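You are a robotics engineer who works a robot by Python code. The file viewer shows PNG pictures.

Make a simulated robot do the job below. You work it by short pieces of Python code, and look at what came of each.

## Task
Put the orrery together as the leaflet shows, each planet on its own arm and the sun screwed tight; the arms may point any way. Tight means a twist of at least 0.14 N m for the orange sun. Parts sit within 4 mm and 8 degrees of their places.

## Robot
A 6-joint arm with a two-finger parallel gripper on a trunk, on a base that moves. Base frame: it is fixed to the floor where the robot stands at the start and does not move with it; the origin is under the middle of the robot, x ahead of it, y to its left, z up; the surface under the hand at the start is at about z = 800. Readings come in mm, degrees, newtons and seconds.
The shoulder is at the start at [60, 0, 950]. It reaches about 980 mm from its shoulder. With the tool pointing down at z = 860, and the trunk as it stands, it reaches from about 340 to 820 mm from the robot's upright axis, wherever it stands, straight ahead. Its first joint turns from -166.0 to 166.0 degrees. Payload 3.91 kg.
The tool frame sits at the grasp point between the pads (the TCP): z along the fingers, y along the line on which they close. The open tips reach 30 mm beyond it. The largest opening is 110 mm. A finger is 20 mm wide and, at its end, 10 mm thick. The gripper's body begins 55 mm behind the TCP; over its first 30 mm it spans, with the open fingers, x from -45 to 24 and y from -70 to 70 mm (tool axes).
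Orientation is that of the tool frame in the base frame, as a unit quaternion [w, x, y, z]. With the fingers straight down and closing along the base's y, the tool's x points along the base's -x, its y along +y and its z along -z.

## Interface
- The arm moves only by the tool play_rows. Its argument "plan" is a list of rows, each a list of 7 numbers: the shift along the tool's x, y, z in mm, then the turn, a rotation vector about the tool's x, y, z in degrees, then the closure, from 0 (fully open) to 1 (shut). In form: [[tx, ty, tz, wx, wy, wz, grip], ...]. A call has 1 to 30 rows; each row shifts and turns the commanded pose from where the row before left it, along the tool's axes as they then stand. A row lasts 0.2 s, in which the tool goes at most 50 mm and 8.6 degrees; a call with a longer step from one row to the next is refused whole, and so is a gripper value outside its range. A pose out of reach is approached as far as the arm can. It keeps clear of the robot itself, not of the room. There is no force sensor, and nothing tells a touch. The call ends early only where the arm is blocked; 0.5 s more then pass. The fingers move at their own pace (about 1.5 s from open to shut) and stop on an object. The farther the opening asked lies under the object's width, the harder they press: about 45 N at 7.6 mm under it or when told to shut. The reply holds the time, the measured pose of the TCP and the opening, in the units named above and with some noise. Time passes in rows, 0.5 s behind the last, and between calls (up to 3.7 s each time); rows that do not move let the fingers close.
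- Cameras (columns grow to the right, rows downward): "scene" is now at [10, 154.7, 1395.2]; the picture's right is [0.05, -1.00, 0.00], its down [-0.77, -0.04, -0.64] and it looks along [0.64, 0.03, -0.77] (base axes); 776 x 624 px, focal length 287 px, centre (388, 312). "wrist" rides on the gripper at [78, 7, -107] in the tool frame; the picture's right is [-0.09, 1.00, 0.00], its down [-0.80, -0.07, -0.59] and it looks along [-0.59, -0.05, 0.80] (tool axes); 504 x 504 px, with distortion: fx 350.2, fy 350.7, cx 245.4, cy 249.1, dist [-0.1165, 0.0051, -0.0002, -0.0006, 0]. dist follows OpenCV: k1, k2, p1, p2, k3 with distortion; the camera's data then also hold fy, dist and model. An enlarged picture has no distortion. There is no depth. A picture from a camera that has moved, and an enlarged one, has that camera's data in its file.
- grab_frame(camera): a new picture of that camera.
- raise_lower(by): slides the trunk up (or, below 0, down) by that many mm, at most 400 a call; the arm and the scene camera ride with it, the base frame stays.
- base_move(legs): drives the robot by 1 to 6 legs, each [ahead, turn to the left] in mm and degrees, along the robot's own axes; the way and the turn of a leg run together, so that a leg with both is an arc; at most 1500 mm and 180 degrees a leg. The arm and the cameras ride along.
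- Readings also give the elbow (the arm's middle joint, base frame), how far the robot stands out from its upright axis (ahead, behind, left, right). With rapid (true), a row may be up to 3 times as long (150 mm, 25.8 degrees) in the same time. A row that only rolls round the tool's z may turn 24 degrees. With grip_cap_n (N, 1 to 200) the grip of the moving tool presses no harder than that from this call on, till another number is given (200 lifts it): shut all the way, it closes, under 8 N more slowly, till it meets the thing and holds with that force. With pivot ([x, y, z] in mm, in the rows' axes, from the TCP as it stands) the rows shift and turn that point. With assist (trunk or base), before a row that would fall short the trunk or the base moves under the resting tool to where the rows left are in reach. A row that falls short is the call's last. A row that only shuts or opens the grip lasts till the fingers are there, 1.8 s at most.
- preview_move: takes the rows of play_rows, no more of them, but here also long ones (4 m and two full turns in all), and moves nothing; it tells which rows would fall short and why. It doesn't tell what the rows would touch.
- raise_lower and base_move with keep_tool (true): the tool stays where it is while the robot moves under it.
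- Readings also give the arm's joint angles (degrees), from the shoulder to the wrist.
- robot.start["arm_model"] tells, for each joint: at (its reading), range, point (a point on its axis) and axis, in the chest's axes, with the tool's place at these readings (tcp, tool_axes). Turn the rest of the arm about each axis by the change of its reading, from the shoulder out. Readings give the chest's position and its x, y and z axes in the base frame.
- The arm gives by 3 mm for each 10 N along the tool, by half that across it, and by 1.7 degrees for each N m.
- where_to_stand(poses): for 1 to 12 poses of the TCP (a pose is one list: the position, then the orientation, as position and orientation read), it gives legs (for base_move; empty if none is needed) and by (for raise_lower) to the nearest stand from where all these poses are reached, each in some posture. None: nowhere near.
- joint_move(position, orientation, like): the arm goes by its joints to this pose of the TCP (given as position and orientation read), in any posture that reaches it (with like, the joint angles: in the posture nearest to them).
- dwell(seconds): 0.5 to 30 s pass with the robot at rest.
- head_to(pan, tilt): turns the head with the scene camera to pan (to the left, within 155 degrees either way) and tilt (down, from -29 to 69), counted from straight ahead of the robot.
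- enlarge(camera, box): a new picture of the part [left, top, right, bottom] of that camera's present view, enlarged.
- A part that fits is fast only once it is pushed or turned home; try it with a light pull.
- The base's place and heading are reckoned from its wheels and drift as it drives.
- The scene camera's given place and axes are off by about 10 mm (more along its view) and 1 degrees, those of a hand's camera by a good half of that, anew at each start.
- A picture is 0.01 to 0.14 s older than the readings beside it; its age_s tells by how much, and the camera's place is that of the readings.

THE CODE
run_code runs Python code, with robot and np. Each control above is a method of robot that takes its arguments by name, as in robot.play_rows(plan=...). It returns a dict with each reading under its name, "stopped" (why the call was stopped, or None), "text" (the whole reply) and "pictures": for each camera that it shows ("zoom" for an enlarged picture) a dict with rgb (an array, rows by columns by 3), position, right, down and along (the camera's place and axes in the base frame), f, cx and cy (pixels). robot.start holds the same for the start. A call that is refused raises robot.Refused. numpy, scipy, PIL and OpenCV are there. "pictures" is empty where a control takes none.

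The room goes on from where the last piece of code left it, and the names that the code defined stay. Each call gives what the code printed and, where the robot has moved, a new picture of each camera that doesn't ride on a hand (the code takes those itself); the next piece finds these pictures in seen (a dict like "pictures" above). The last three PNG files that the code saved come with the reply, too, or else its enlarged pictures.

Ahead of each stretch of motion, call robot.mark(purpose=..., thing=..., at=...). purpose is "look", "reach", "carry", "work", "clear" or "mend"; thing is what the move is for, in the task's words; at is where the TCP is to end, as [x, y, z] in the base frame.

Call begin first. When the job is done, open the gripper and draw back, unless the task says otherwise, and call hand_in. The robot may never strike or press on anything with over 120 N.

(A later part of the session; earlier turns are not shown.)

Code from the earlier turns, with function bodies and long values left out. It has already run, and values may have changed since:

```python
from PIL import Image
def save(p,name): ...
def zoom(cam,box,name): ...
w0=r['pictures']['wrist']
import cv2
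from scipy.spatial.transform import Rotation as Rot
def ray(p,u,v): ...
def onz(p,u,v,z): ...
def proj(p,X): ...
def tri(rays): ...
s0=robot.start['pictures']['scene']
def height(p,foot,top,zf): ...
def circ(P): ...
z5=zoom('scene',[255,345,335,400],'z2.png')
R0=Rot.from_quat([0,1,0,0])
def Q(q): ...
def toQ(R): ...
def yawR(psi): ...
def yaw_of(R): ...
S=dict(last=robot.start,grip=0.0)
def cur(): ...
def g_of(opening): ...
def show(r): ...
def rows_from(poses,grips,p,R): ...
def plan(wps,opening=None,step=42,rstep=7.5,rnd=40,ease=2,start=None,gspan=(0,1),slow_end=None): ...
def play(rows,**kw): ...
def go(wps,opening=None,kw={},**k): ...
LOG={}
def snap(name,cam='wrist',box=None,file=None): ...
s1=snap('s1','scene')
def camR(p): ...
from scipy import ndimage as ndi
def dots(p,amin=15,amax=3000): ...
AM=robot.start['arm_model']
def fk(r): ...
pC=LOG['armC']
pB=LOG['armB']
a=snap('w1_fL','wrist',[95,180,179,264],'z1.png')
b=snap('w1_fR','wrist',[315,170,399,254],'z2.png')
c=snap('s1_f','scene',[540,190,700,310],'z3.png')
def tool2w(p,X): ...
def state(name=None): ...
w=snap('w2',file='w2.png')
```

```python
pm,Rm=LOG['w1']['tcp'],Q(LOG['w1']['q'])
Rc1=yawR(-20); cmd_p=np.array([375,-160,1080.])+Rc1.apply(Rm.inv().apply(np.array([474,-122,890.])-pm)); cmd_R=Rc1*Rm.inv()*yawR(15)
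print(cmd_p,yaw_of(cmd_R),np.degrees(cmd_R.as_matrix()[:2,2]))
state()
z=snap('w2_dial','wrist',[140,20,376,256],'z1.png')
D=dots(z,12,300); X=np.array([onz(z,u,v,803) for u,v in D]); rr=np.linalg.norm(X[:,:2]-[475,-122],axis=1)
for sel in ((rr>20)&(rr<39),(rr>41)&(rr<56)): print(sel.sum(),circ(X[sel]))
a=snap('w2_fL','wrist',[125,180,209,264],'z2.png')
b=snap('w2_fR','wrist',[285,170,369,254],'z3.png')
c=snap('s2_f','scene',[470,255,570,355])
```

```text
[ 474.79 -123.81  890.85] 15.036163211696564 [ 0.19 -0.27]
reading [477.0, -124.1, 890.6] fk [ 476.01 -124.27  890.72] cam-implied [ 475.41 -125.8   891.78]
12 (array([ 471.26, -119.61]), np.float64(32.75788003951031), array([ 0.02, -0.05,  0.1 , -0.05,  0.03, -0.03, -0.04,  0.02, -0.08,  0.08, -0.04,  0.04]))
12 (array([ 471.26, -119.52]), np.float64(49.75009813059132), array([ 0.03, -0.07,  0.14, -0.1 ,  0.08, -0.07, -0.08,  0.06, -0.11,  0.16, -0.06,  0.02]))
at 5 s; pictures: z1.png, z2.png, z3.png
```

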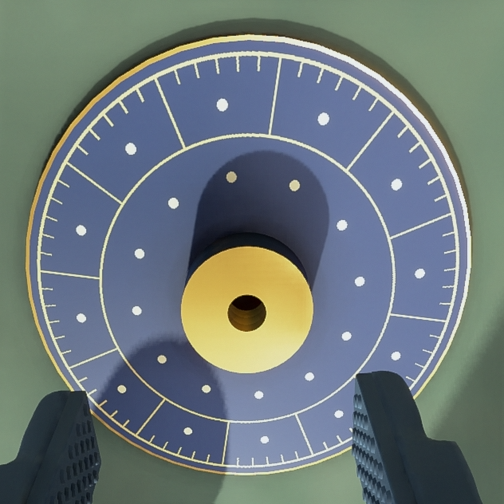

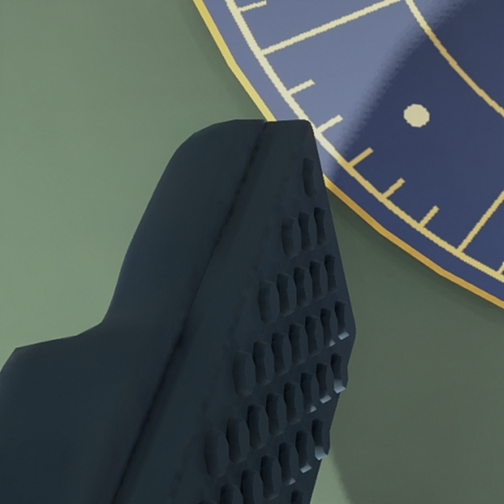

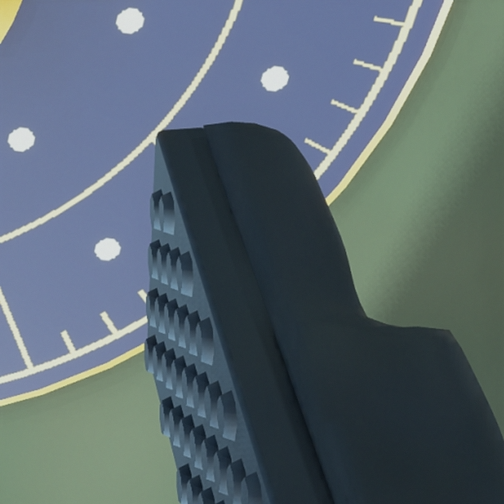

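```python
from scipy.optimize import least_squares
def mkcam(p,R,pos):
    q=dict(p); M=R.as_matrix(); q['right'],q['down'],q['along']=M[:,0],M[:,1],M[:,2]; q['position']=np.array(pos,float); return q
def dial_obs(p,c,z,amin=12,amax=400,tol=4):
    D=dots(p,amin,amax); X=np.array([onz(p,u,v,z) for u,v in D]); c=np.array(c[:2],float)
    for it in range(3):
        rr=np.linalg.norm(X[:,:2]-c,axis=1); t=7 if it==0 else 2.0
        s1_=abs(rr-32.7)<t; s2_=abs(rr-49.7)<(min(t,5)); 
        c=least_squares(lambda c:np.r_[np.linalg.norm(X[s1_,:2]-c,axis=1)-32.7,np.linalg.norm(X[s2_,:2]-c,axis=1)-49.7],c,loss='soft_l1',f_scale=0.3).x
    ang=np.degrees(np.arctan2(X[:,1]-c[1],X[:,0]-c[0]))
    return D,X,c,ang,s1_,s2_
for n in ('w1_dial','w2_dial','s1_dial','s2_f'):
    D,X,c,ang,a1,a2=dial_obs(LOG[n],[473,-121],803); print(n,c,np.sort(ang[a1]%30),np.sort(ang[a2]%30))
save(LOG['s2_f'],'z1.png')
Image.fromarray(w0['rgb'][170:270,70:170]).resize((800,800),Image.BICUBIC).save('z2.png')
Image.fromarray(w0['rgb'][160:260,340:440]).resize((800,800),Image.BICUBIC).save('z3.png')
```

```text
w1_dial [ 474.43 -122.2 ] [17.77 17.81 17.82 17.86 17.87 17.9  17.96 17.97 17.99 18.05 18.12 18.2 ] [17.8  17.85 17.86 17.87 17.88 17.91 17.96 17.96 18.03 18.04 18.08 18.14]
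w2_dial [ 471.26 -119.56] [17.62 17.76 17.79 17.83 17.85 17.87 17.88 17.89 18.09 18.11 18.26 18.32] [17.73 17.8  17.82 17.85 17.85 17.86 17.91 17.95 18.04 18.07 18.17 18.24]
s1_dial [ 473.92 -120.94] [18.78 18.87 18.94 18.97 18.98 19.07 19.16 19.2  19.26 19.26 19.32 19.43] [18.82 18.88 18.91 18.93 18.95 19.09 19.19 19.22 19.24 19.29 19.35 19.38]
s2_f [ 473.67 -121.08] [18.77 18.78 18.95 18.97 18.98 19.01 19.16 19.22 19.22 19.23 19.27 19.3 ] [18.77 18.88 19.   19.04 19.04 19.16 19.16 19.18 19.32 19.34 19.34]
at 5 s; pictures: z1.png, z2.png, z3.png
```

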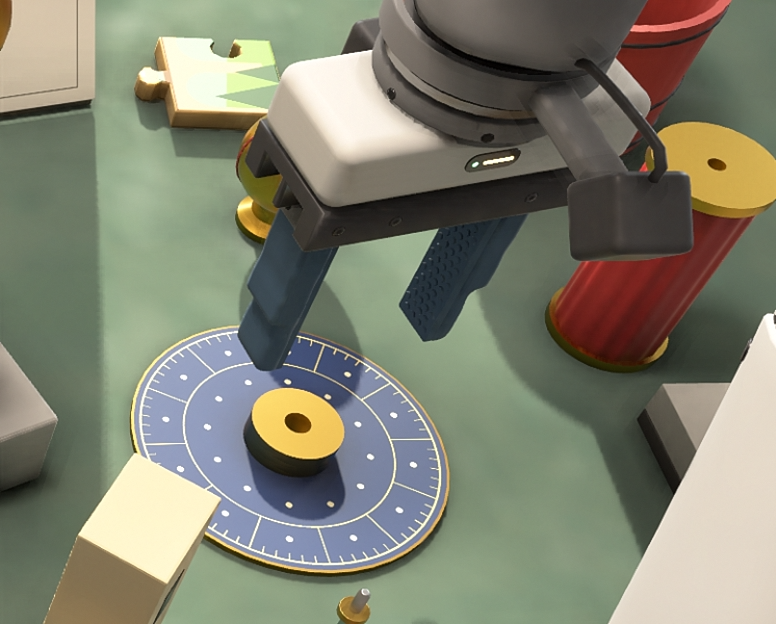

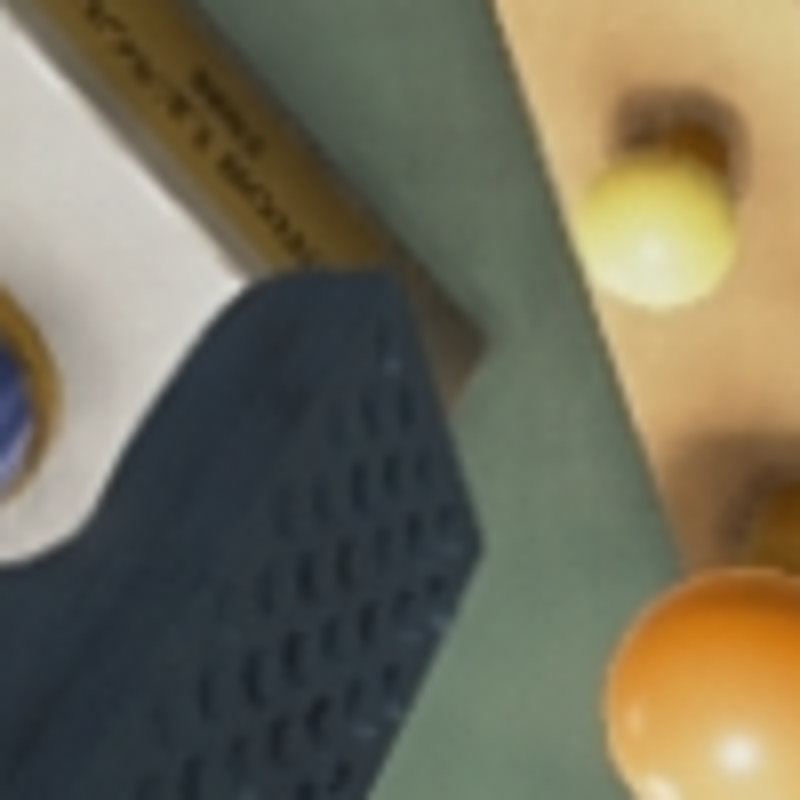

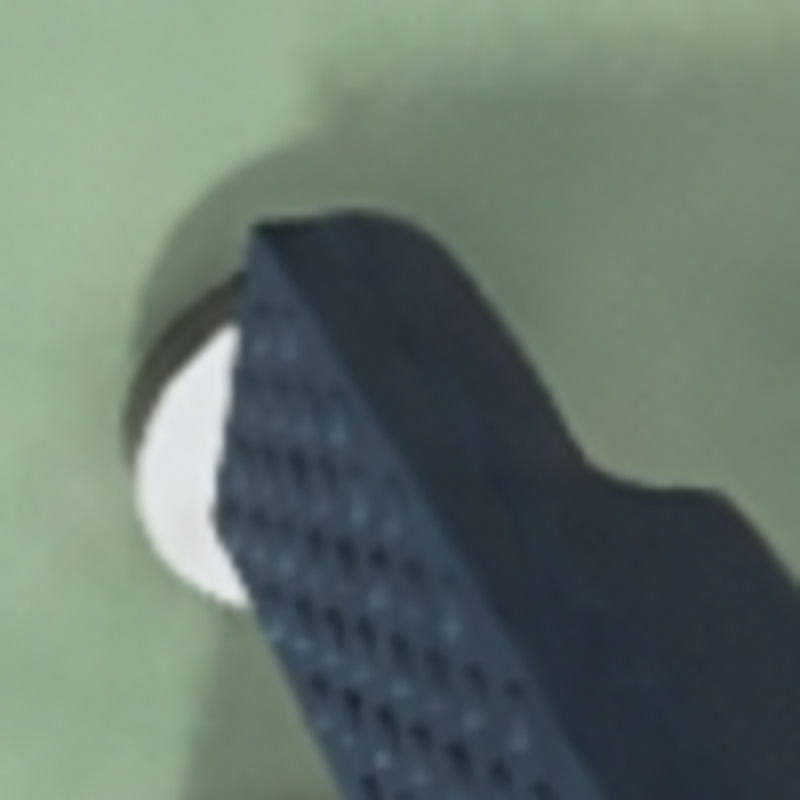

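```python
Mn_R=Q(LOG['w1']['q']).inv()*camR(LOG['w1']); Mn_R=Rot.concatenate([Q(LOG[n]['q']).inv()*camR(LOG[n]) for n in ('w0','w1','w2')]).mean(); Mn_t=np.array([78,7,-107.])
def toolR(p): return camR(p)*Mn_R.inv()
poses0={'w1':(np.array([374.7,-159.9,1079.5]),toolR(LOG['w1'])),'w2':(np.array([475.9,-124.5,890.9]),toolR(LOG['w2']))}
def dial_ids(p,c,z,ph):
    D,X,c,ang,a1,a2=dial_obs(p,c,z); k=np.round((ang-ph)/30); s=(a1|a2)&(abs(ang-ph-30*k)<5)
    return D[s],k[s],a2[s].astype(int)
def dial_pts(c,ph,rs,k,ring):
    a=np.radians(ph+30*k); r=np.array(rs)[ring]; return np.c_[c[0]+r*np.cos(a),c[1]+r*np.sin(a),np.full(len(k),c[2])]
DO={n:dial_ids(LOG[n],[473,-121],803,18.4) for n in ('w1_dial','w2_dial','s1_dial','s2_f')}
FO=[('w0',110.0,-1,1,(119.2,203.3),.4),('w0',110.0,-1,-1,(130.06,238.06),.5),('w0',110.0,1,1,(371.2,187.7),.4),('w0',110.0,1,-1,(366.3,224.2),.5),
    ('w1_fL',79.6,-1,1,(314,134),2),('w1_fL',79.6,-1,-1,(370,343),3),('w1_fR',79.6,1,1,(163,124),2),('w1_fR',79.6,1,-1,(141,340),4),
    ('w2_fL',57.6,-1,1,(309,119),2),('w2_fL',57.6,-1,-1,(356,332),3),('w2_fR',57.6,1,1,(157,130),2)]
def unpack(x):
    return dict(MR=Mn_R*Rot.from_rotvec(np.radians(x[0:3])),Mt=Mn_t+x[3:6],c=np.array([473,-121,803])+x[6:9],ph=18+x[9],rs=(32.7+x[10],49.7+x[11]),
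      SR=Rot.from_rotvec(np.radians(x[12:15]))*camR(s1),St=s1['position']+x[15:18],a=9+x[18],e=1+x[19],
      w1=(poses0['w1'][0]+x[20:23],Rot.from_rotvec(np.radians(x[23:26]))*poses0['w1'][1]),w2=(poses0['w2'][0]+x[26:29],Rot.from_rotvec(np.radians(x[29:32]))*poses0['w2'][1]))
def res(x,verbose=False):
    U=unpack(x); out=[]
    for n,(D,k,ring) in DO.items():
        if n[0]=='w': tp,tR=U[n[:2]]; cam=mkcam(LOG[n],tR*U['MR'],tp+tR.apply(U['Mt']))
        else: cam=mkcam(LOG[n],U['SR'],U['St'])
        e=(proj(cam,dial_pts(U['c'],U['ph'],U['rs'],k,ring))-D).ravel(); out.append(e/0.3)
        if verbose: print(n,e.std())
    for n,op,sy,sx,uv,sg in FO:
        e=proj(mkcam(LOG[n],U['MR'],U['Mt']),[sx*U['a'],sy*(op/2+U['e']),30])-uv; out.append(e/sg)
        if verbose: print(n,e)
    for n,k,op,sx,uv in (('s2_f','w2',57.6,-1,(400,305)),('s2_f','w2',57.6,1,(421,340)),('s1_f','w1',79.6,-1,(349,494)),('s1_f','w1',79.6,1,(352,529))):
        tp,tR=U[k]; e=proj(mkcam(LOG[n],U['SR'],U['St']),tp+tR.apply([sx*U['a'],-(op/2+U['e']),30]))-uv; out.append(e/2)
        if verbose: print(n,e)
    out+= [x[0:3]/0.7,x[3:6]/5,x[12:15]/1,x[15:18]/10,x[20:23]/0.6,x[23:26]/0.1,x[26:29]/0.6,x[29:32]/0.1]
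    return np.concatenate(out)
sol=least_squares(res,np.zeros(32)); res(sol.x,True); U=unpack(sol.x); print(sol.x); print(np.sqrt(np.diag(np.linalg.inv(sol.jac.T@sol.jac))))
print(U['Mt'],U['c'],U['rs'],U['a'],U['e'])
```

```text
w1_dial 0.07220819534915694
w2_dial 0.08039849762498294
s1_dial 0.0890945453287806
s2_f 0.0837542822213813
w0 [-1.49  0.13]
w0 [-1.23  0.27]
w0 [ 2.2  -0.24]
w0 [1.73 0.44]
w1_fL [19.27 -1.06]
w1_fL [18.59 -4.27]
w1_fR [-22.07   0.62]
w1_fR [-20.08  -0.83]
w2_fL [-12.34   1.63]
w2_fL [-12.62  -0.39]
w2_fR [13.1  -0.55]
s2_f [-1.06 -0.08]
s2_f [3.02 1.63]
s1_f [-1.62 -2.23]
s1_f [-0.53  0.75]
[ 0.14 -0.02 -0.96  2.74  0.78 -0.1  -5.66  0.74  2.11  0.81 -0.56 -0.9   0.24  0.48 -0.3   7.13 -3.71 -2.3   0.62  1.02 -0.37 -0.16 -0.14  0.01
 -0.01  0.01  0.35  0.17  0.15 -0.07 -0.01 -0.01]
[0.1  0.11 0.07 0.42 0.33 0.64 0.7  0.48 1.14 0.11 0.12 0.18 0.06 0.06 0.12 1.63 1.52 1.65 0.08 0.2  0.49 0.48 0.54 0.08 0.08 0.07 0.49 0.48 0.54
 0.08 0.09 0.07]
[  80.74    7.78 -107.1 ] [ 467.34 -120.26  805.11] (np.float64(32.13596304459558), np.float64(48.80242549807695)) 9.615972173630135 2.0169104324859872
at 5 s; pictures: none, as the robot has not moved
```

```python
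def res(x,verbose=False):
    U=unpack(x); out=[]; do={'w0':0,'w1':x[32],'w2':x[33]}
    for n,(D,k,ring) in DO.items():
        if n[0]=='w': tp,tR=U[n[:2]]; cam=mkcam(LOG[n],tR*U['MR'],tp+tR.apply(U['Mt']))
        else: cam=mkcam(LOG[n],U['SR'],U['St'])
        e=(proj(cam,dial_pts(U['c'],U['ph'],U['rs'],k,ring))-D).ravel(); out.append(e/0.15)
        if verbose: print(n,e.std())
    for n,op,sy,sx,uv,sg in FO:
        e=proj(mkcam(LOG[n],U['MR'],U['Mt']),[sx*U['a'],sy*((op+do[n[:2]])/2+U['e']),30])-uv; out.append(e/sg)
        if verbose: print(n,e)
    for n,k,op,sx,uv in (('s2_f','w2',57.6,-1,(400,305)),('s2_f','w2',57.6,1,(421,340)),('s1_f','w1',79.6,-1,(349,494)),('s1_f','w1',79.6,1,(352,529))):
        tp,tR=U[k]; e=proj(mkcam(LOG[n],U['SR'],U['St']),tp+tR.apply([sx*U['a'],-((op+do[k])/2+U['e']),30]))-uv; out.append(e/2)
        if verbose: print(n,e)
    out+= [x[0:3]/0.7,x[3:6]/5,x[12:15]/1,x[15:18]/10,x[20:23]/0.6,x[23:26]/0.1,x[26:29]/0.6,x[29:32]/0.1,x[32:34]/5]
    return np.concatenate(out)
sol=least_squares(res,np.zeros(34)); res(sol.x,True); U=unpack(sol.x); print(sol.x); print(np.sqrt(np.diag(np.linalg.inv(sol.jac.T@sol.jac))))
print(U['Mt'],U['c'],U['rs'],U['a'],U['e'])
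```

```text
w1_dial 0.07227466973024747
w2_dial 0.07282676930180863
s1_dial 0.08410656717049977
s2_f 0.08460073580220151
w0 [0.21 0.01]
w0 [0.38 0.11]
w0 [ 0.39 -0.12]
w0 [0.07 0.53]
w1_fL [-0.48  0.23]
w1_fL [ 0.21 -3.53]
w1_fR [-1.47 -0.48]
w1_fR [-0.79 -1.96]
w2_fL [-0.07  0.93]
w2_fL [-1.1  -1.33]
w2_fR [-0.06  0.45]
s2_f [-3.09  0.21]
s2_f [0.88 1.77]
s1_f [ 1.85 -1.61]
s1_f [3.  1.3]
[ 0.13 -0.11 -0.98  2.56  1.02  0.24 -5.4   0.5   1.65  0.8  -0.55 -0.87  0.29  0.46 -0.3   6.93 -4.27 -2.26  0.58  0.09 -0.4   0.08 -0.1   0.01
 -0.04  0.01  0.38 -0.06  0.11 -0.07  0.01  0.    4.76 -0.18]
[0.08 0.1  0.07 0.56 0.29 0.93 0.69 0.46 1.13 0.11 0.12 0.19 0.03 0.03 0.11 1.75 1.47 1.82 0.1  0.39 0.48 0.47 0.55 0.08 0.08 0.07 0.48 0.47 0.56
 0.08 0.08 0.07 0.32 0.44]
[  80.56    8.02 -106.76] [ 467.6  -120.5   804.65] (np.float64(32.15141277558601), np.float64(48.825689890313484)) 9.581143610530718 1.0861545349532007
at 5 s; pictures: none, as the robot has not moved
```

```python
MR,Mt=U['MR'],U['Mt']
SRo=camR(s1).inv()*U['SR']; Sto=camR(s1).inv().apply(U['St']-s1['position'])
def scam(p): return mkcam(p,camR(p)*SRo,p['position']+camR(p).apply(Sto))
def wcam(p,tp,tR=None):
    tR=tR or toolR(p); return mkcam(p,tR*MR,np.array(tp)+tR.apply(Mt))
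def circle3(c,r,n=None,ang=None):
    a=np.radians(np.arange(0,360,4) if ang is None else ang); n=np.array([0,0,1.]) if n is None else np.array(n,float)
    e1=np.array([1.,0,0]); e1=e1-n*(e1@n); e1/=np.linalg.norm(e1); e2=np.cross(n,e1)
    return np.array(c)+r*(np.outer(np.cos(a),e1)+np.outer(np.sin(a),e2))
def edges(p,c,r,w=6,n=None,ang=None,thr=6,sig=1.0,ch=None,pol=0):
    im=ndi.gaussian_filter(p['rgb'].astype(float),(sig,sig,0))
    if ch is not None: im=(im@np.array(ch,float))[...,None]
    A=proj(p,circle3(c,r,n,ang)); an=np.arange(0,360,4) if ang is None else np.array(ang)
    T=proj(p,circle3(c,r,n,an+0.5))-A; N=np.c_[T[:,1],-T[:,0]]; N/=np.linalg.norm(N,axis=1)[:,None]
    N*=np.sign(((A-proj(p,c))*N).sum(1))[:,None]
    s=np.arange(-w,w+.01,.25); out=[]
    for a,nn in zip(A,N):
        pts=a+np.outer(s,nn)
        if pts.min()<1 or pts[:,0].max()>im.shape[1]-2 or pts[:,1].max()>im.shape[0]-2: continue
        pr=np.stack([ndi.map_coordinates(im[...,k],[pts[:,1],pts[:,0]],order=1) for k in range(im.shape[2])],1)
        G=np.gradient(pr,.25,axis=0); g=np.linalg.norm(G,axis=1) if pol==0 else np.maximum(pol*G.sum(1),0)
        g=ndi.gaussian_filter1d(g,2); i=g.argmax()
        if g[i]>thr and 0<i<len(s)-1:
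            d=(g[i-1]-g[i+1])/(2*(g[i-1]-2*g[i]+g[i+1])); out.append(a+nn*(s[i]+d*.25))
    return np.array(out)
def circ_res(p,E,c,r,n=None):
    n=np.array([0,0,1.]) if n is None else np.array(n); o=p['position']
    D=np.outer((E[:,0]-p['cx'])/p['f'],p['right'])+np.outer((E[:,1]-p['cy'])/p['f'],p['down'])+p['along']
    t=((c-o)@n)/(D@n); X=o+D*t[:,None]; return np.linalg.norm(X-c,axis=1)-r
def fitc(ps,c,r,free='xyr',w=(10,4),n=None,fs=0.1,quiet=False,**k):
    ps=ps if isinstance(ps,list) else [ps]; v=np.r_[np.array(c,float),r]; idx=['xyzr'.index(f) for f in free]
    for ww in w:
        Es=[edges(p,v[:3],v[3],ww,n,**k) for p in ps]
        def f(x):
            u=v.copy(); u[idx]=x; return np.concatenate([circ_res(p,E,u[:3],u[3],n) for p,E in zip(ps,Es)])
        s=least_squares(f,v[idx],loss='soft_l1',f_scale=fs); s=least_squares(f,s.x,loss='cauchy',f_scale=fs); v[idx]=s.x
    if not quiet: print('  fit',v,'n',len(s.fun),'med %.3f inl %.2f'%(np.median(abs(s.fun)),np.mean(abs(s.fun)<2*fs)))
    return v
def overlay(p,file,circles=[],pts=[],scale=1.5):
    im=cv2.resize(p['rgb'],None,fx=scale,fy=scale,interpolation=cv2.INTER_CUBIC).copy(); T=lambda q:(q+.5)*scale-.5
    for cc in circles:
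        for q in T(proj(p,circle3(cc[:3],cc[3],cc[4:7] if len(cc)>4 else None,np.arange(0,360,10)))): cv2.circle(im,(int(q[0]*16),int(q[1]*16)),14,(255,0,255),-1,cv2.LINE_AA,4)
    for X in pts:
        q=T(proj(p,X)); cv2.drawMarker(im,(int(round(q[0])),int(round(q[1]))),(255,0,0),cv2.MARKER_CROSS,11,1)
    Image.fromarray(im).save(file)
W2=wcam(LOG['w2_dial'],*U['w2']); W1=wcam(LOG['w1_dial'],*U['w1']); SD=scam(LOG['s2_f'])
dc=U['c']
hub=fitc([W2,W1,SD],dc+[0,0,13],17.5,'xyzr'); hole=fitc([W2,W1,SD],hub[:3],5,'xyr')
fitc([W2],dc,61,'xyr',ch=(1,0,0),pol=-1)
overlay(W2,'z1.png',[hub,hole])
WB=wcam(LOG['w1_B'],*U['w1']); SB=scam(LOG['armB'])
X,e=tri([ray(WB,104,320),ray(SB,568,331)]); print('B hub',X,e); hB=fitc([WB,SB],X,19.5,'xyzr',w=(5,3)); fitc([WB,SB],hB[:3],5,'xyr',w=(5,3))
print('B tip',tri([ray(WB,450,129),ray(SB,182,204)]),'B collar',tri([ray(WB,444,127),ray(SB,168,226)]))
sp=snap('s2_post','scene',[170,250,270,335],'z2.png'); SP=scam(sp)
```

```text
fit [ 467.6  -120.52  817.23   17.98] n 269 med 0.031 inl 0.99
  fit [ 467.62 -120.52  817.23    5.18] n 270 med 0.032 inl 0.97
  fit [ 466.07 -119.87  804.65   61.15] n 67 med 0.201 inl 0.49
B hub [ 353.98 -220.39  815.92] [0.04082937163654341, 0.0408293716367072]
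  fit [ 354.06 -220.71  815.33   19.93] n 176 med 0.055 inl 0.93
  fit [ 354.06 -220.72  815.33    5.19] n 180 med 0.039 inl 1.00
B tip (array([339.22, -91.81, 892.78]), [0.027141697949229576, 0.02714169794918451]) B collar (array([339.41, -91.99, 882.58]), [0.0020039822483987205, 0.0020039822484344285])
at 5 s; pictures: z1.png, z2.png
```

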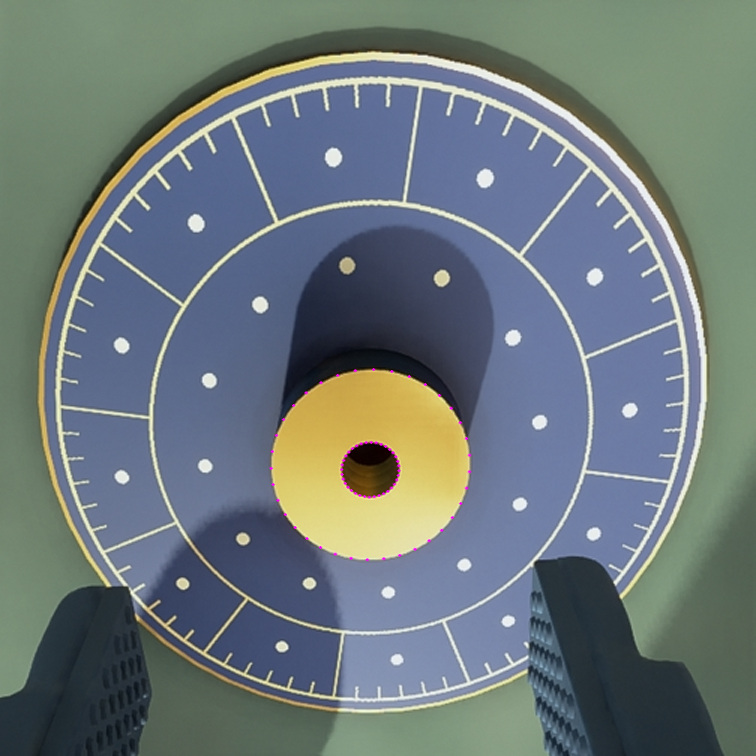

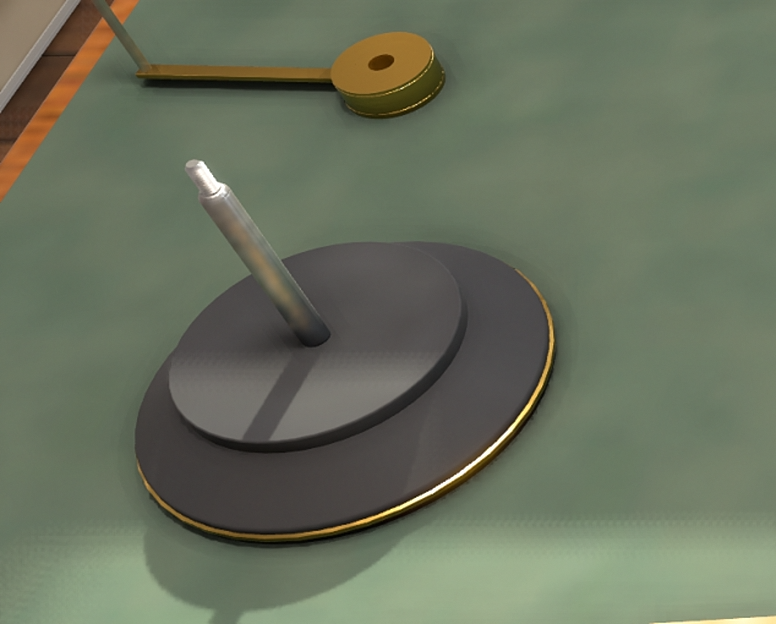

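```python
c,r_,e=circ([onz(SP,*q,804.5) for q in [(138,465),(551,340),(290,535),(517,270),(460,467),(180,513)]]); print(c,r_,e)
for z in (824,826,828,830): print(z,onz(SP,316,337,z))
F=np.r_[c,0]
for nm,q in dict(foot=(316,337),sh=(214,193),tip=(195,165)).items(): print(nm,tri([ray(SP,*q),(F,np.array([0,0,1.]))]))
# widths
o,d=ray(SP,214,193); X=tri([(o,d),(F,np.array([0,0,1.]))])[0]
overlay(SP,'z1.png',[np.r_[X,4.5],np.r_[tri([ray(SP,195,165),(F,np.array([0,0,1.]))])[0],3]],scale=2)
im=Image.open('z1.png').crop((320,280,560,480)).resize((960,800),Image.LANCZOS); im.save('z1.png')
zA=snap('s2_A','scene',[165,228,245,292]); SA=scam(zA); SC=scam(LOG['armC']); SD_=scam(z5)
hA=fitc(SA,onz(SA,525,297,815.3),20,'xyr'); hC=fitc(SC,onz(SC,361,221,815.3),20,'xyr'); hD=fitc(SD_,onz(SD_,347,243,815.3),20,'xyr')
print('A',height(SA,(214,307),(90,127),809.5)); print('C',height(SC,(277,383),(384,231),809.5)); print('D',height(SD_,(347,478),(297,388),809.5))
S1=scam(s1); SBb=scam(pB)
print('edge',np.array([onz(SD_,0,612,801),onz(SD_,775,606,801),onz(S1,400,404,801),onz(S1,600,400,801)]))
print('chest',np.array([onz(S1,*q,790) for q in [(380,449),(480,453),(358,475),(345,590)]]))
print('leaf2',onz(S1,331,291,801),onz(S1,472,275,801),'leaf1',onz(S1,191,245,801),onz(S1,320,243,801))
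```

```text
[516.2  655.24] 72.62232791268455 [-0.06  0.49  1.05 -0.07 -1.02 -0.41]
824 [519.61 658.74 824.  ]
826 [517.84 656.96 826.  ]
828 [516.07 655.17 828.  ]
830 [514.31 653.38 830.  ]
foot (array([516.19, 655.25, 827.89]), [0.02120413256641346, 0.02120413256624939])
sh (array([516.25, 655.19, 899.8 ]), [0.07201131091411274, 0.07201131091413808])
tip (array([516.34, 655.1 , 912.47]), [0.19134796826054595, 0.19134796826043945])
  fit [682.9  708.79 815.3   19.89] n 90 med 0.050 inl 0.82
  fit [ 740.99 -458.05  815.3    19.95] n 86 med 0.041 inl 0.95
  fit [325.2  388.8  815.3   19.91] n 90 med 0.024 inl 0.97
A (array([680.65, 812.28, 809.5 ]), array([680.86, 812.07, 879.19]), [0.29702024337462385, 0.2970202433745999])
C (array([ 675.3 , -411.25,  809.5 ]), array([ 675.48, -411.05,  864.44]), [0.26798915554843483, 0.2679891555482868])
D (array([270.4 , 375.71, 809.5 ]), array([270.74, 375.31, 852.52]), [0.5253252070400122, 0.5253252070400399])
edge [[ 239.95  446.8   801.  ]
 [ 248.99  277.5   801.  ]
 [ 252.73  139.44  801.  ]
 [ 280.72 -284.58  801.  ]]
chest [[165.26 176.35 790.  ]
 [167.03 -17.35 790.  ]
 [118.62 214.2  790.  ]
 [-35.39 216.36 790.  ]]
leaf2 [573.23 342.46 801.  ] [656.31 -66.53 801.  ] leaf1 [762.73 844.76 801.  ] [790.73 417.49 801.  ]
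at 5 s; pictures: z1.png
```

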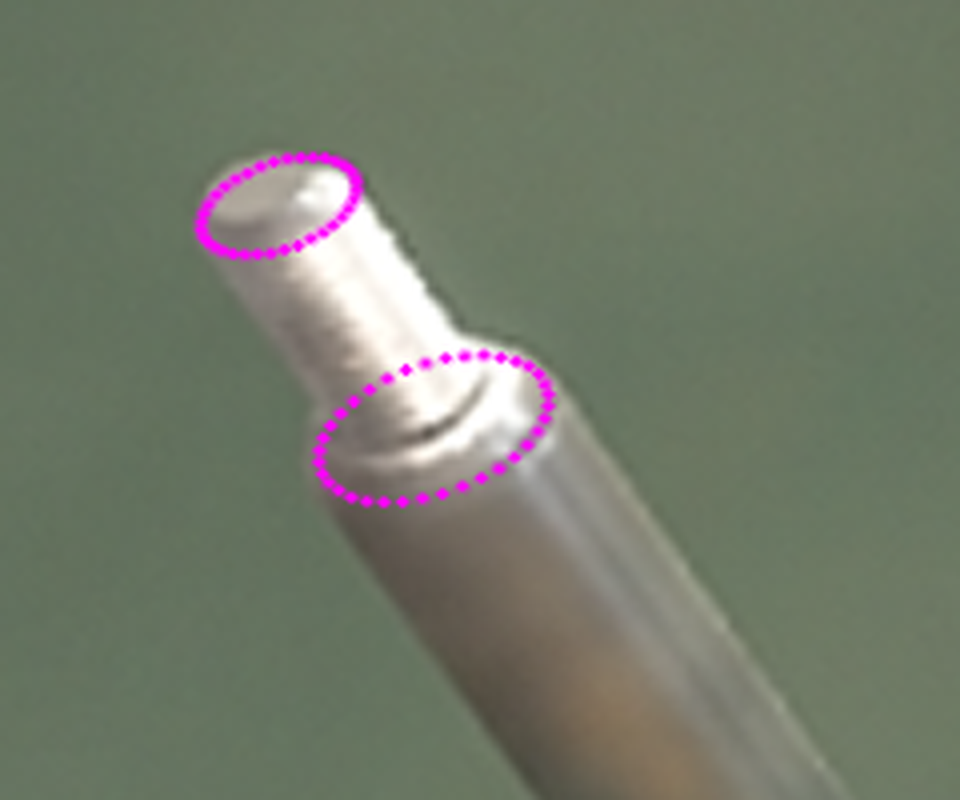

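```python
def leanR(psi,tilt):  # fingers lean outward along psi
    return Rot.from_euler('z',psi,degrees=True)*Rot.from_euler('y',-tilt,degrees=True)*R0
print(leanR(0,20).as_matrix()[:,2])
def test(p,R,stand=(65,92,3.2)):
    Rs=Rot.from_euler('z',stand[2],degrees=True); p2=Rs.inv().apply(np.array(p,float)-[stand[0],stand[1],0]); R2=Rs.inv()*R
    p0,Rc=cur(); mid=np.array([500,0,1100.])
    rows=rows_from([(mid,yawR(0)),(p2+[0,0,60],R2),(p2,R2)],[S['grip']]*3,p0,Rc)
    return robot.preview_move(plan=rows)['text']
def tcp_for(tip,R): return np.array(tip,float)-R.apply([0,0,30])
for t in (14,17,20):
    R=leanR(48,t); print('A',t,test(tcp_for([683,709,806],R),R))
    R=leanR(-42,t); print('C',t,test(tcp_for([741,-458,806],R),R))
print('post',test([516,655,960],yawR(55)))
for psi in (0,20,90,-60): print('blue',psi,test([299,163,860],yawR(psi)))
print('grey',test([351,166,860],yawR(20)))
```

```text
[ 0.34  0.   -0.94]
A 14 would fall short: row 2, 3 (row 2: the arm is stretched; short by 14.0 mm and 1.0 degrees; the last pose is in reach with the trunk moved by 50.0 mm; with assist the robot looks for a place from which the rows are in reach)
C 14 would fall short: row 2, 3 (row 2: the arm is stretched; short by 14.0 mm and 1.0 degrees; another posture of the arm reaches the last pose; with assist the robot looks for a place from which the rows are in reach)
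A 17 every row is in reach
C 17 every row is in reach
A 20 every row is in reach
C 20 every row is in reach
post every row is in reach
blue 0 would fall short: row 2, 3 (row 2: joint 3 at its end (1 is at the shoulder); short by 44.0 mm and 0.0 degrees; no clear posture reaches the last pose from here; it does with the base -100.0 mm ahead and 0.0 to the left; it does with the tool turned by [-20.0, 22.0, 0.0] degrees about the base axes; with assist the robot looks for a place from which the rows are in reach)
blue 20 would fall short: row 2, 3 (row 2: joint 3 at its end (1 is at the shoulder); short by 44.0 mm and 2.0 degrees; no clear posture reaches the last pose from here; it does with the base -100.0 mm ahead and 0.0 to the left; it does with the tool turned by [-9.0, 29.0, 0.0] degrees about the base axes; with assist the robot looks for a place from which the rows are in reach)
blue 90 would fall short: row 2, 3 (row 2: joint 3 at its end (1 is at the shoulder); short by 44.0 mm and 12.0 degrees; no clear posture reaches the last pose from here; it does with the base -100.0 mm ahead and 0.0 to the left; it does with the tool turned by [-20.0, 22.0, 0.0] degrees about the base axes; with assist the robot looks for a place from which the rows are in reach)
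blue -60 would fall short: row 2, 3 (row 2: joint 3 at its end (1 is at the shoulder); short by 44.0 mm and 9.0 degrees; no clear posture reaches the last pose from here; it does with the base -100.0 mm ahead and 0.0 to the left; it does with the tool turned by [-14.0, 27.0, 0.0] degrees about the base axes; with assist the robot looks for a place from which the rows are in reach)
grey would fall short: row 3 (row 3: joint 3 at its end (1 is at the shoulder); short by 60.0 mm and 0.0 degrees; the last pose is in reach with the trunk moved by -100.0 mm; with assist the robot looks for a place from which the rows are in reach)
at 5 s; pictures: scene
```

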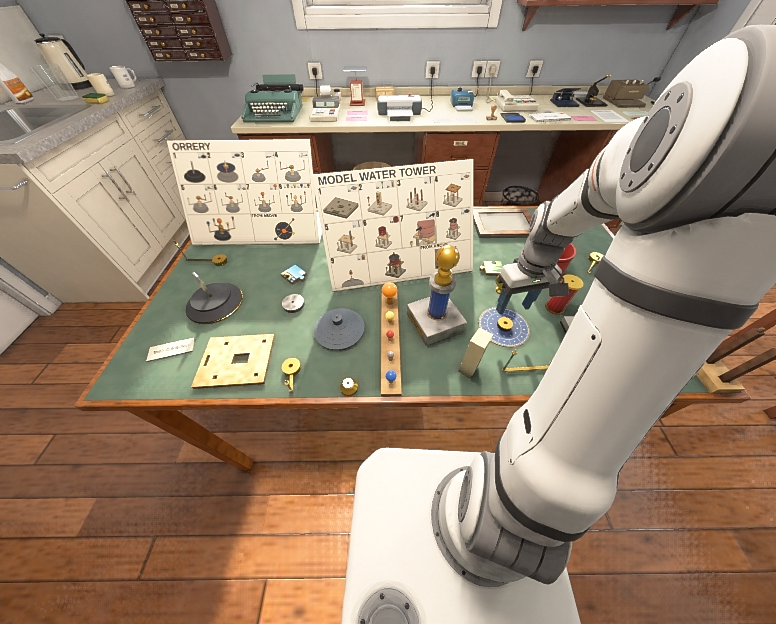

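```python
S['cmd']=(cmd_p.copy(),cmd_R); HIST=[]
def play(rows,**kw):
    for i in range(0,len(rows),30):
        ch=rows[i:i+30]; r=robot.play_rows(plan=ch,**kw); S['last']=r; S['grip']=ch[-1][6]
        p,R=S['cmd']
        for row in ch: p=p+R.apply(row[:3]); R=R*Rot.from_rotvec(np.radians(row[3:6]))
        S['cmd']=(p,R)
        if r['stopped']: print('STOPPED',r['text']); break
    show(r); rec(); return r
def rec():
    r=S['last']; p=robot.grab_frame(camera='wrist')['pictures']['wrist']; tR=toolR(p)
    ci=p['position']-tR.apply(Mn_t); f,fR=fk(r); rd=np.array(r['position']); c,cR=S['cmd']
    HIST.append(dict(r=r,ci=ci,fk=f,fR=fR,rd=rd,cmd=c.copy(),cR=cR,tR=tR))
    S['est']=(0.6*f+0.2*rd+0.2*ci,tR)
    print(' cmd',c,'| rd',rd-c,'fk',f-c,'cam',ci-c,'| rot err',np.degrees((tR*cR.inv()).as_rotvec()))
def still(n=1,g=None): return [[0,0,0,0,0,0,S['grip'] if g is None else g] for i in range(n)]
def mv(wps,opening=None,gat=0.0,settle=1,kw={},dry=False,**k):
    rows=plan(wps,None,start=S['cmd'],**k)
    if opening is not None:
        for i in range(int(gat*len(rows)),len(rows)): rows[i][6]=g_of(opening)
    rows+=still(settle,rows[-1][6])
    if dry: return rows
    return play(rows,**kw)
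def wz(name,X,half,file=None):
    """enlarged wrist picture centred on the point X"""
    p=robot.grab_frame(camera='wrist')['pictures']['wrist']; u,v=proj(wcam(p,*S['est']),X)
    u=np.clip(u,half,504-half); v=np.clip(v,half,504-half)
    z=wcam(snap(name,'wrist',[u-half,v-half,u+half,v+half],file),*S['est']); z['est']=S['est']; LOG[name]=z; return z
def sz(name,X,half=65,file=None):
    p=robot.grab_frame(camera='scene')['pictures']['scene']; u,v=proj(scam(p),X); hv=half*624/776
    u=np.clip(u,half,776-half); v=np.clip(v,hv,624-hv)
    z=scam(snap(name,'scene',[u-half,v-hv,u+half,v+hv],file)); LOG[name]=z; return z
def dialpose(p,c,ph=None,z_free=True,amin=12,amax=600,verbose=True):
    """dial's centre and normal in p's frame of reference, from the dots"""
    c=np.array(c,float); D=dots(p,amin,amax); X=np.array([onz(p,u,v,c[2]) for u,v in D]); cc=c[:2].copy(); r1,r2=U['rs']
    for t in (6,3,1.5):
        rr=np.linalg.norm(X[:,:2]-cc,axis=1); a1=abs(rr-r1)<t; a2=abs(rr-r2)<min(t,4)
        cc=least_squares(lambda q:np.r_[np.linalg.norm(X[a1,:2]-q,axis=1)-r1,np.linalg.norm(X[a2,:2]-q,axis=1)-r2],cc,loss='soft_l1',f_scale=0.3).x
    ang=np.degrees(np.arctan2(X[:,1]-cc[1],X[:,0]-cc[0])); s=a1|a2
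    ph=np.degrees(np.angle(np.exp(1j*np.radians(ang[s]*12)).sum()))/12
    k=np.round((ang-ph)/30); s&=abs(ang-ph-30*k)<3; D,k,ring=D[s],k[s],a2[s].astype(int)
    def f(x): return (proj(p,x[:3]+Rot.from_rotvec(np.radians([x[3],x[4],0])).apply(dial_pts([0,0,0],x[5],U['rs'],k,ring)))-D).ravel()
    so=least_squares(f,np.r_[cc,c[2],0,0,ph],loss='cauchy',f_scale=0.3); x=so.x
    if verbose: print('  dial',x[:3],'tilt',x[3:5],'ph %.2f'%x[5],'n',len(D),'med %.2f'%np.median(abs(so.fun)))
    return x
mv([((466.6,-120.0,865),15),((466.6,-120.0,837.3),15)],step=20,rnd=15)
z=wz('w3',dc,140,'z1.png'); x=dialpose(z,dc); print('true tcp',S['est'][0]-(x[:3]-dc))
s=sz('s3',dc+[0,0,20],65,'z2.png')
```

```text
t 6.5 pos [467.0, -119.3, 836.3] yaw 14.93 zaxis [0. 0.] open 57.6 j [16.4, 19.7, 0.0, 123.3, 0.0, 37.1, -31.3] stopped None
 cmd [ 466.6 -120.   837.3] | rd [ 0.4  0.7 -1. ] fk [-0.61  0.59 -1.33] cam [ 0.16 -1.17  0.99] | rot err [ 0.07 -0.05 -0.02]
  dial [ 467.3  -120.45  803.8 ] tilt [ 0.08 -0.13] ph -11.22 n 20 med 0.06
true tcp [ 466.64 -119.79  837.35]
at 7 s; pictures: scene, z1.png, z2.png
```

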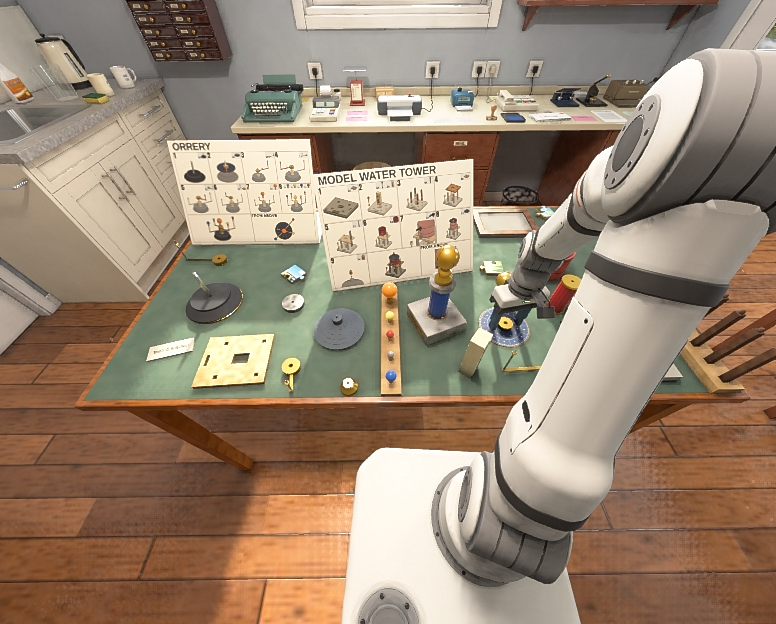

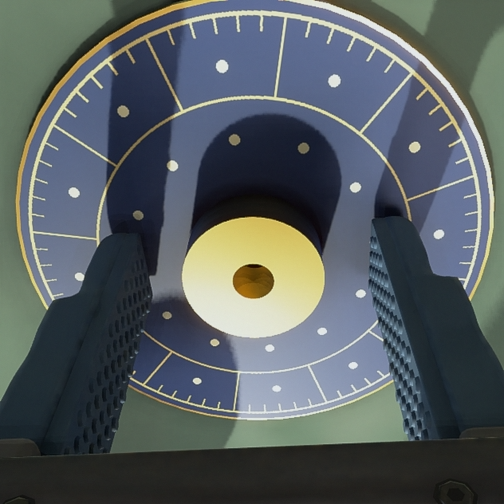

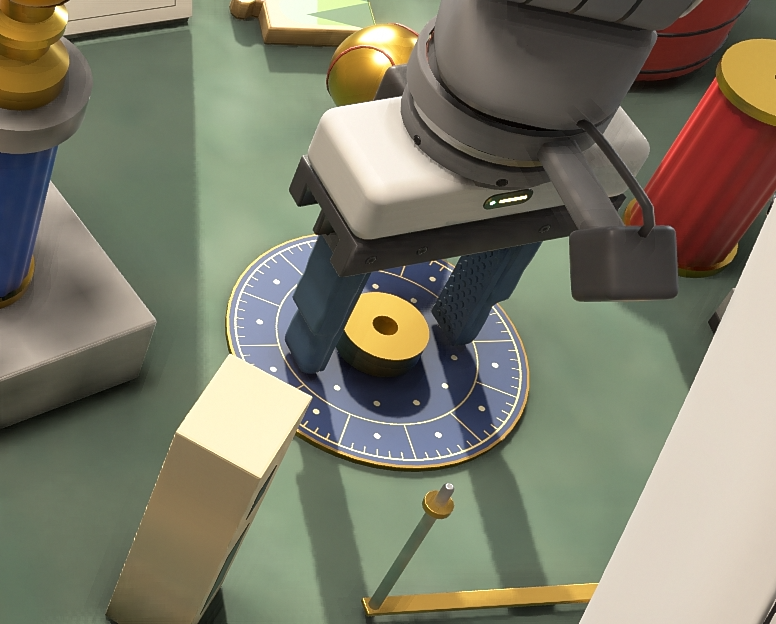

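```python
def rec():
    r=S['last']; p=robot.grab_frame(camera='wrist')['pictures']['wrist']; tR=toolR(p)
    ci=p['position']-tR.apply(Mn_t); f,fR=fk(r); rd=np.array(r['position']); c,cR=S['cmd']
    HIST.append(dict(r=r,ci=ci,fk=f,fR=fR,rd=rd,cmd=c.copy(),cR=cR,tR=tR))
    S['est']=(c.copy(),cR)
    print(' cmd',c,'| rd',rd-c,'fk',f-c,'cam',ci-c,'| rot err',np.degrees((tR*cR.inv()).as_rotvec()))
def intool(X,est=None):
    p,R=est or S['est']; return R.inv().apply(np.array(X)-p)
def fromtool(X,est=None):
    p,R=est or S['est']; return p+R.apply(X)
def leaflet(fl,fr,tl,tr):
    A,B=onz(S1,*fl,801),onz(S1,*fr,801); e=(B-A)/np.linalg.norm(B-A); out=[A,B]
    for F,t in ((A,tl),(B,tr)):
        o,d=ray(S1,*t); out.append(o+d*((F-o)@e)/(d@e))
    return np.array(out)
print(leaflet((331,291),(472,275),(313,174),(473,159))); print(leaflet((191,245),(320,243),(167,140),(310,139)))
play(still(1,1.0)+still(1,1.0))
z=wz('w4',fromtool([0,0,32]),140); x=dialpose(z,dc); print('in tool',intool(x[:3]))
robot.mark(purpose='carry',thing='dial',at=[516,655,864])
mv([((466.6,-120,990),15),((410,-70,1110),5)],rnd=70)
z=wz('w5',fromtool([0,0,32]),140,'z1.png'); x=dialpose(z,fromtool([0,0,32.7])); print('in tool',intool(x[:3]))
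```

```text
[[ 573.23  342.46  801.  ]
 [ 656.31  -66.53  801.  ]
 [ 732.37  374.78 1057.4 ]
 [ 817.72  -33.74 1063.84]]
[[ 762.73  844.76  801.  ]
 [ 790.73  417.49  801.  ]
 [ 924.42  855.35 1061.09]
 [ 939.87  427.26 1063.21]]
t 7.7 pos [467.3, -118.9, 838.0] yaw 15.06 zaxis [0.11 0.02] open 35.3 j [16.3, 19.6, 0.0, 123.1, 0.0, 37.2, -31.3] stopped None
 cmd [ 466.6 -120.   837.3] | rd [0.7 1.1 0.7] fk [0.88 1.01 0.3 ] cam [-1.05  0.43  0.77] | rot err [-0.05 -0.06  0.08]
  dial [ 467.06 -119.86  803.64] tilt [-0.01  0.02] ph -11.21 n 19 med 0.07
in tool [-0.48  0.01 33.66]
t 10.2 pos [410.5, -69.6, 1109.4] yaw 4.81 zaxis [0.11 0.  ] open 35.3 j [11.4, -7.5, 0.0, 109.0, 0.1, 78.4, -16.2] stopped None
 cmd [ 410.  -70. 1110.] | rd [ 0.5  0.4 -0.6] fk [-0.62  0.06 -0.55] cam [-1.39 -1.43  1.27] | rot err [ 0.06 -0.05 -0.12]
  dial [ 410.51  -69.95 1076.36] tilt [ 0. -0.] ph 8.77 n 19 med 0.06
in tool [-0.51  0.   33.64]
at 10 s; pictures: scene, z1.png
```

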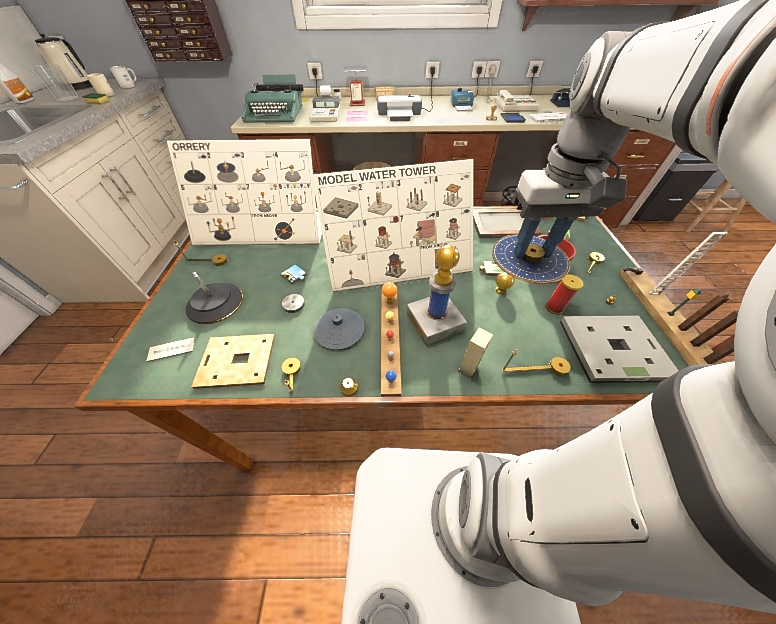

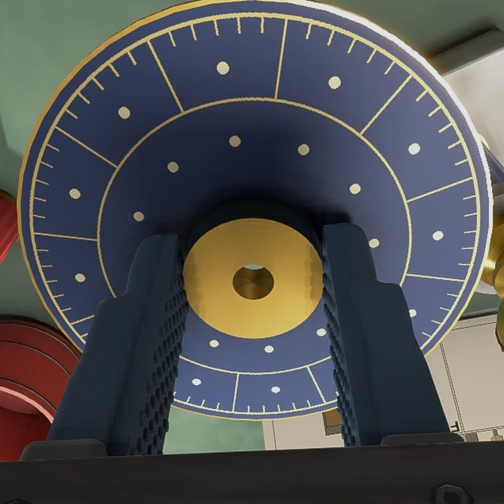

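```python
def sim(legs,x=0,y=0,h=0):
    for L,t in legs:
        t=np.radians(t)
        if abs(t)<1e-9: x+=L*np.cos(h); y+=L*np.sin(h)
        else: x+=L/t*(np.sin(h+t)-np.sin(h)); y+=L/t*(np.cos(h)-np.cos(h+t))
        h+=t
    return x,y,np.degrees(h)
legs=[[-60,60],[92,0],[81,-56.8]]; print(sim(legs))
def chest(r): return np.array(r['chest position']),Rot.from_matrix(np.array(r['chest axes']).T)
def ride(r):
    c0,C0=chest(S['last']); c1,C1=chest(r); p,R=S['cmd']; S['cmd']=(c1+(C1*C0.inv()).apply(p-c0),C1*C0.inv()*R); S['last']=r; print(r['text']); rec()
dial_t=np.array([-0.5,0,33.65])
robot.mark(purpose='carry',thing='dial',at=[516,655,864])
r=robot.base_move(legs=legs); ride(r)
```

```text
(np.float64(62.57973708120331), np.float64(91.752551654253), np.float64(3.199999999999998))
t: 16.7
position: [472.1, 61.6, 1110.9]
orientation: [0.0, -0.072, 0.997, 0.0]
opening: 35.3
joint angles: [11.2, -7.4, 0.0, 108.9, 0.0, 78.5, -16.1]
elbow: [103.8, 113.9, 1353.1]
trunk travel left (down, up): [-375.0, 235.0]
robot x, y, heading: [57.2, 105.7, 3.5]
stands out: [456.0, 260.0, 263.0, 263.0]
chest position: [59.2, 104.3, 950.2]
chest axes: [[0.9982, 0.0607, -0.0005], [-0.0607, 0.9982, 0.0001], [0.0005, -0.0001, 1.0]]
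head pan, tilt: [3.0, 50.1]
 cmd [ 472.1    59.16 1110.49] | rd [-0.    2.44  0.41] fk [-0.16  0.86 -0.53] cam [0.68 0.2  0.27] | rot err [-0.01 -0.05 -0.16]
at 17 s; pictures: scene
```

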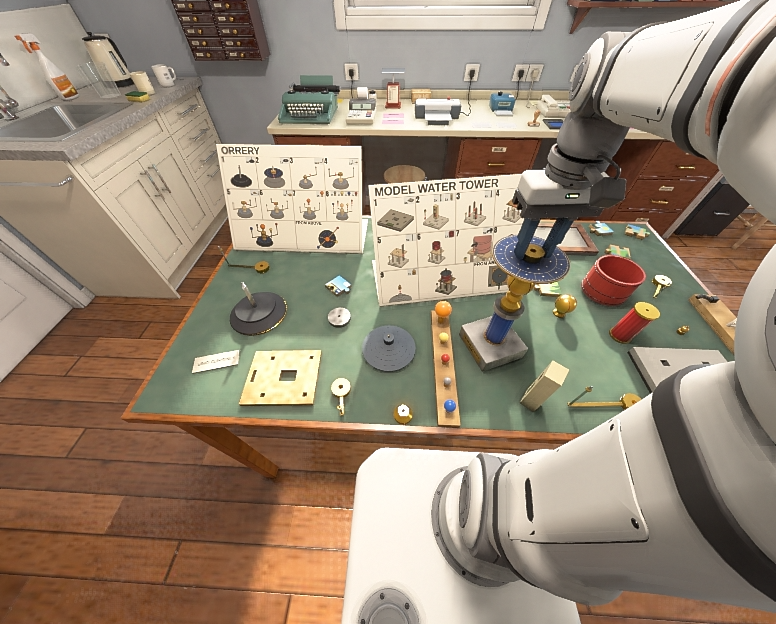

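```python
s=sz('s6',fromtool(dial_t),65); x6=dialpose(s,fromtool(dial_t)); print(fromtool(dial_t))
x3=dialpose(LOG['s3'],dc)
s6p=sz('s6_post',[516,655,850],62,'z1.png')
sA=sz('s6_A',[683,740,820],62); sC=sz('s6_C',[741,-458,820],62,'z2.png'); sD=sz('s6_D',[325,389,820],62); sB=sz('s6_B',[354,-200,820],62,'z3.png')
for nm,p,c in (('A',sA,hA),('C',sC,hC),('D',sD,hD),('B',sB,hB)):
    print(nm,c); v=fitc(p,[c[0],c[1],815.3],20,'xy',w=(25,10,4)); fitc(p,v[:3],20,'xyz',w=(3,))
```

```text
dial [ 472.69   59.55 1075.65] tilt [0.08 0.03] ph 12.14 n 18 med 0.04
[ 472.6    59.24 1076.84]
  dial [ 467.65 -120.47  804.74] tilt [ 0.03 -0.06] ph -11.19 n 16 med 0.05
A [682.9  708.79 815.3   19.89]
  fit [679.29 709.58 815.3   20.  ] n 82 med 0.108 inl 0.59
  fit [685.13 713.93 809.95  20.  ] n 87 med 0.060 inl 0.85
C [ 740.99 -458.05  815.3    19.95]
  fit [ 738.87 -456.51  815.3    20.  ] n 83 med 0.049 inl 0.90
  fit [ 738.93 -456.59  815.24   20.  ] n 85 med 0.050 inl 0.92
D [325.2  388.8  815.3   19.91]
  fit [322.26 389.38 815.3   20.  ] n 90 med 0.039 inl 0.99
  fit [322.67 389.6  814.37  20.  ] n 90 med 0.023 inl 0.98
B [ 354.06 -220.71  815.33   19.93]
  fit [ 351.84 -219.85  815.3    20.  ] n 40 med 0.060 inl 0.68
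  fit [ 345.4  -209.57  827.53   20.  ] n 46 med 0.077 inl 0.74
at 17 s; pictures: z1.png, z2.png, z3.png
```

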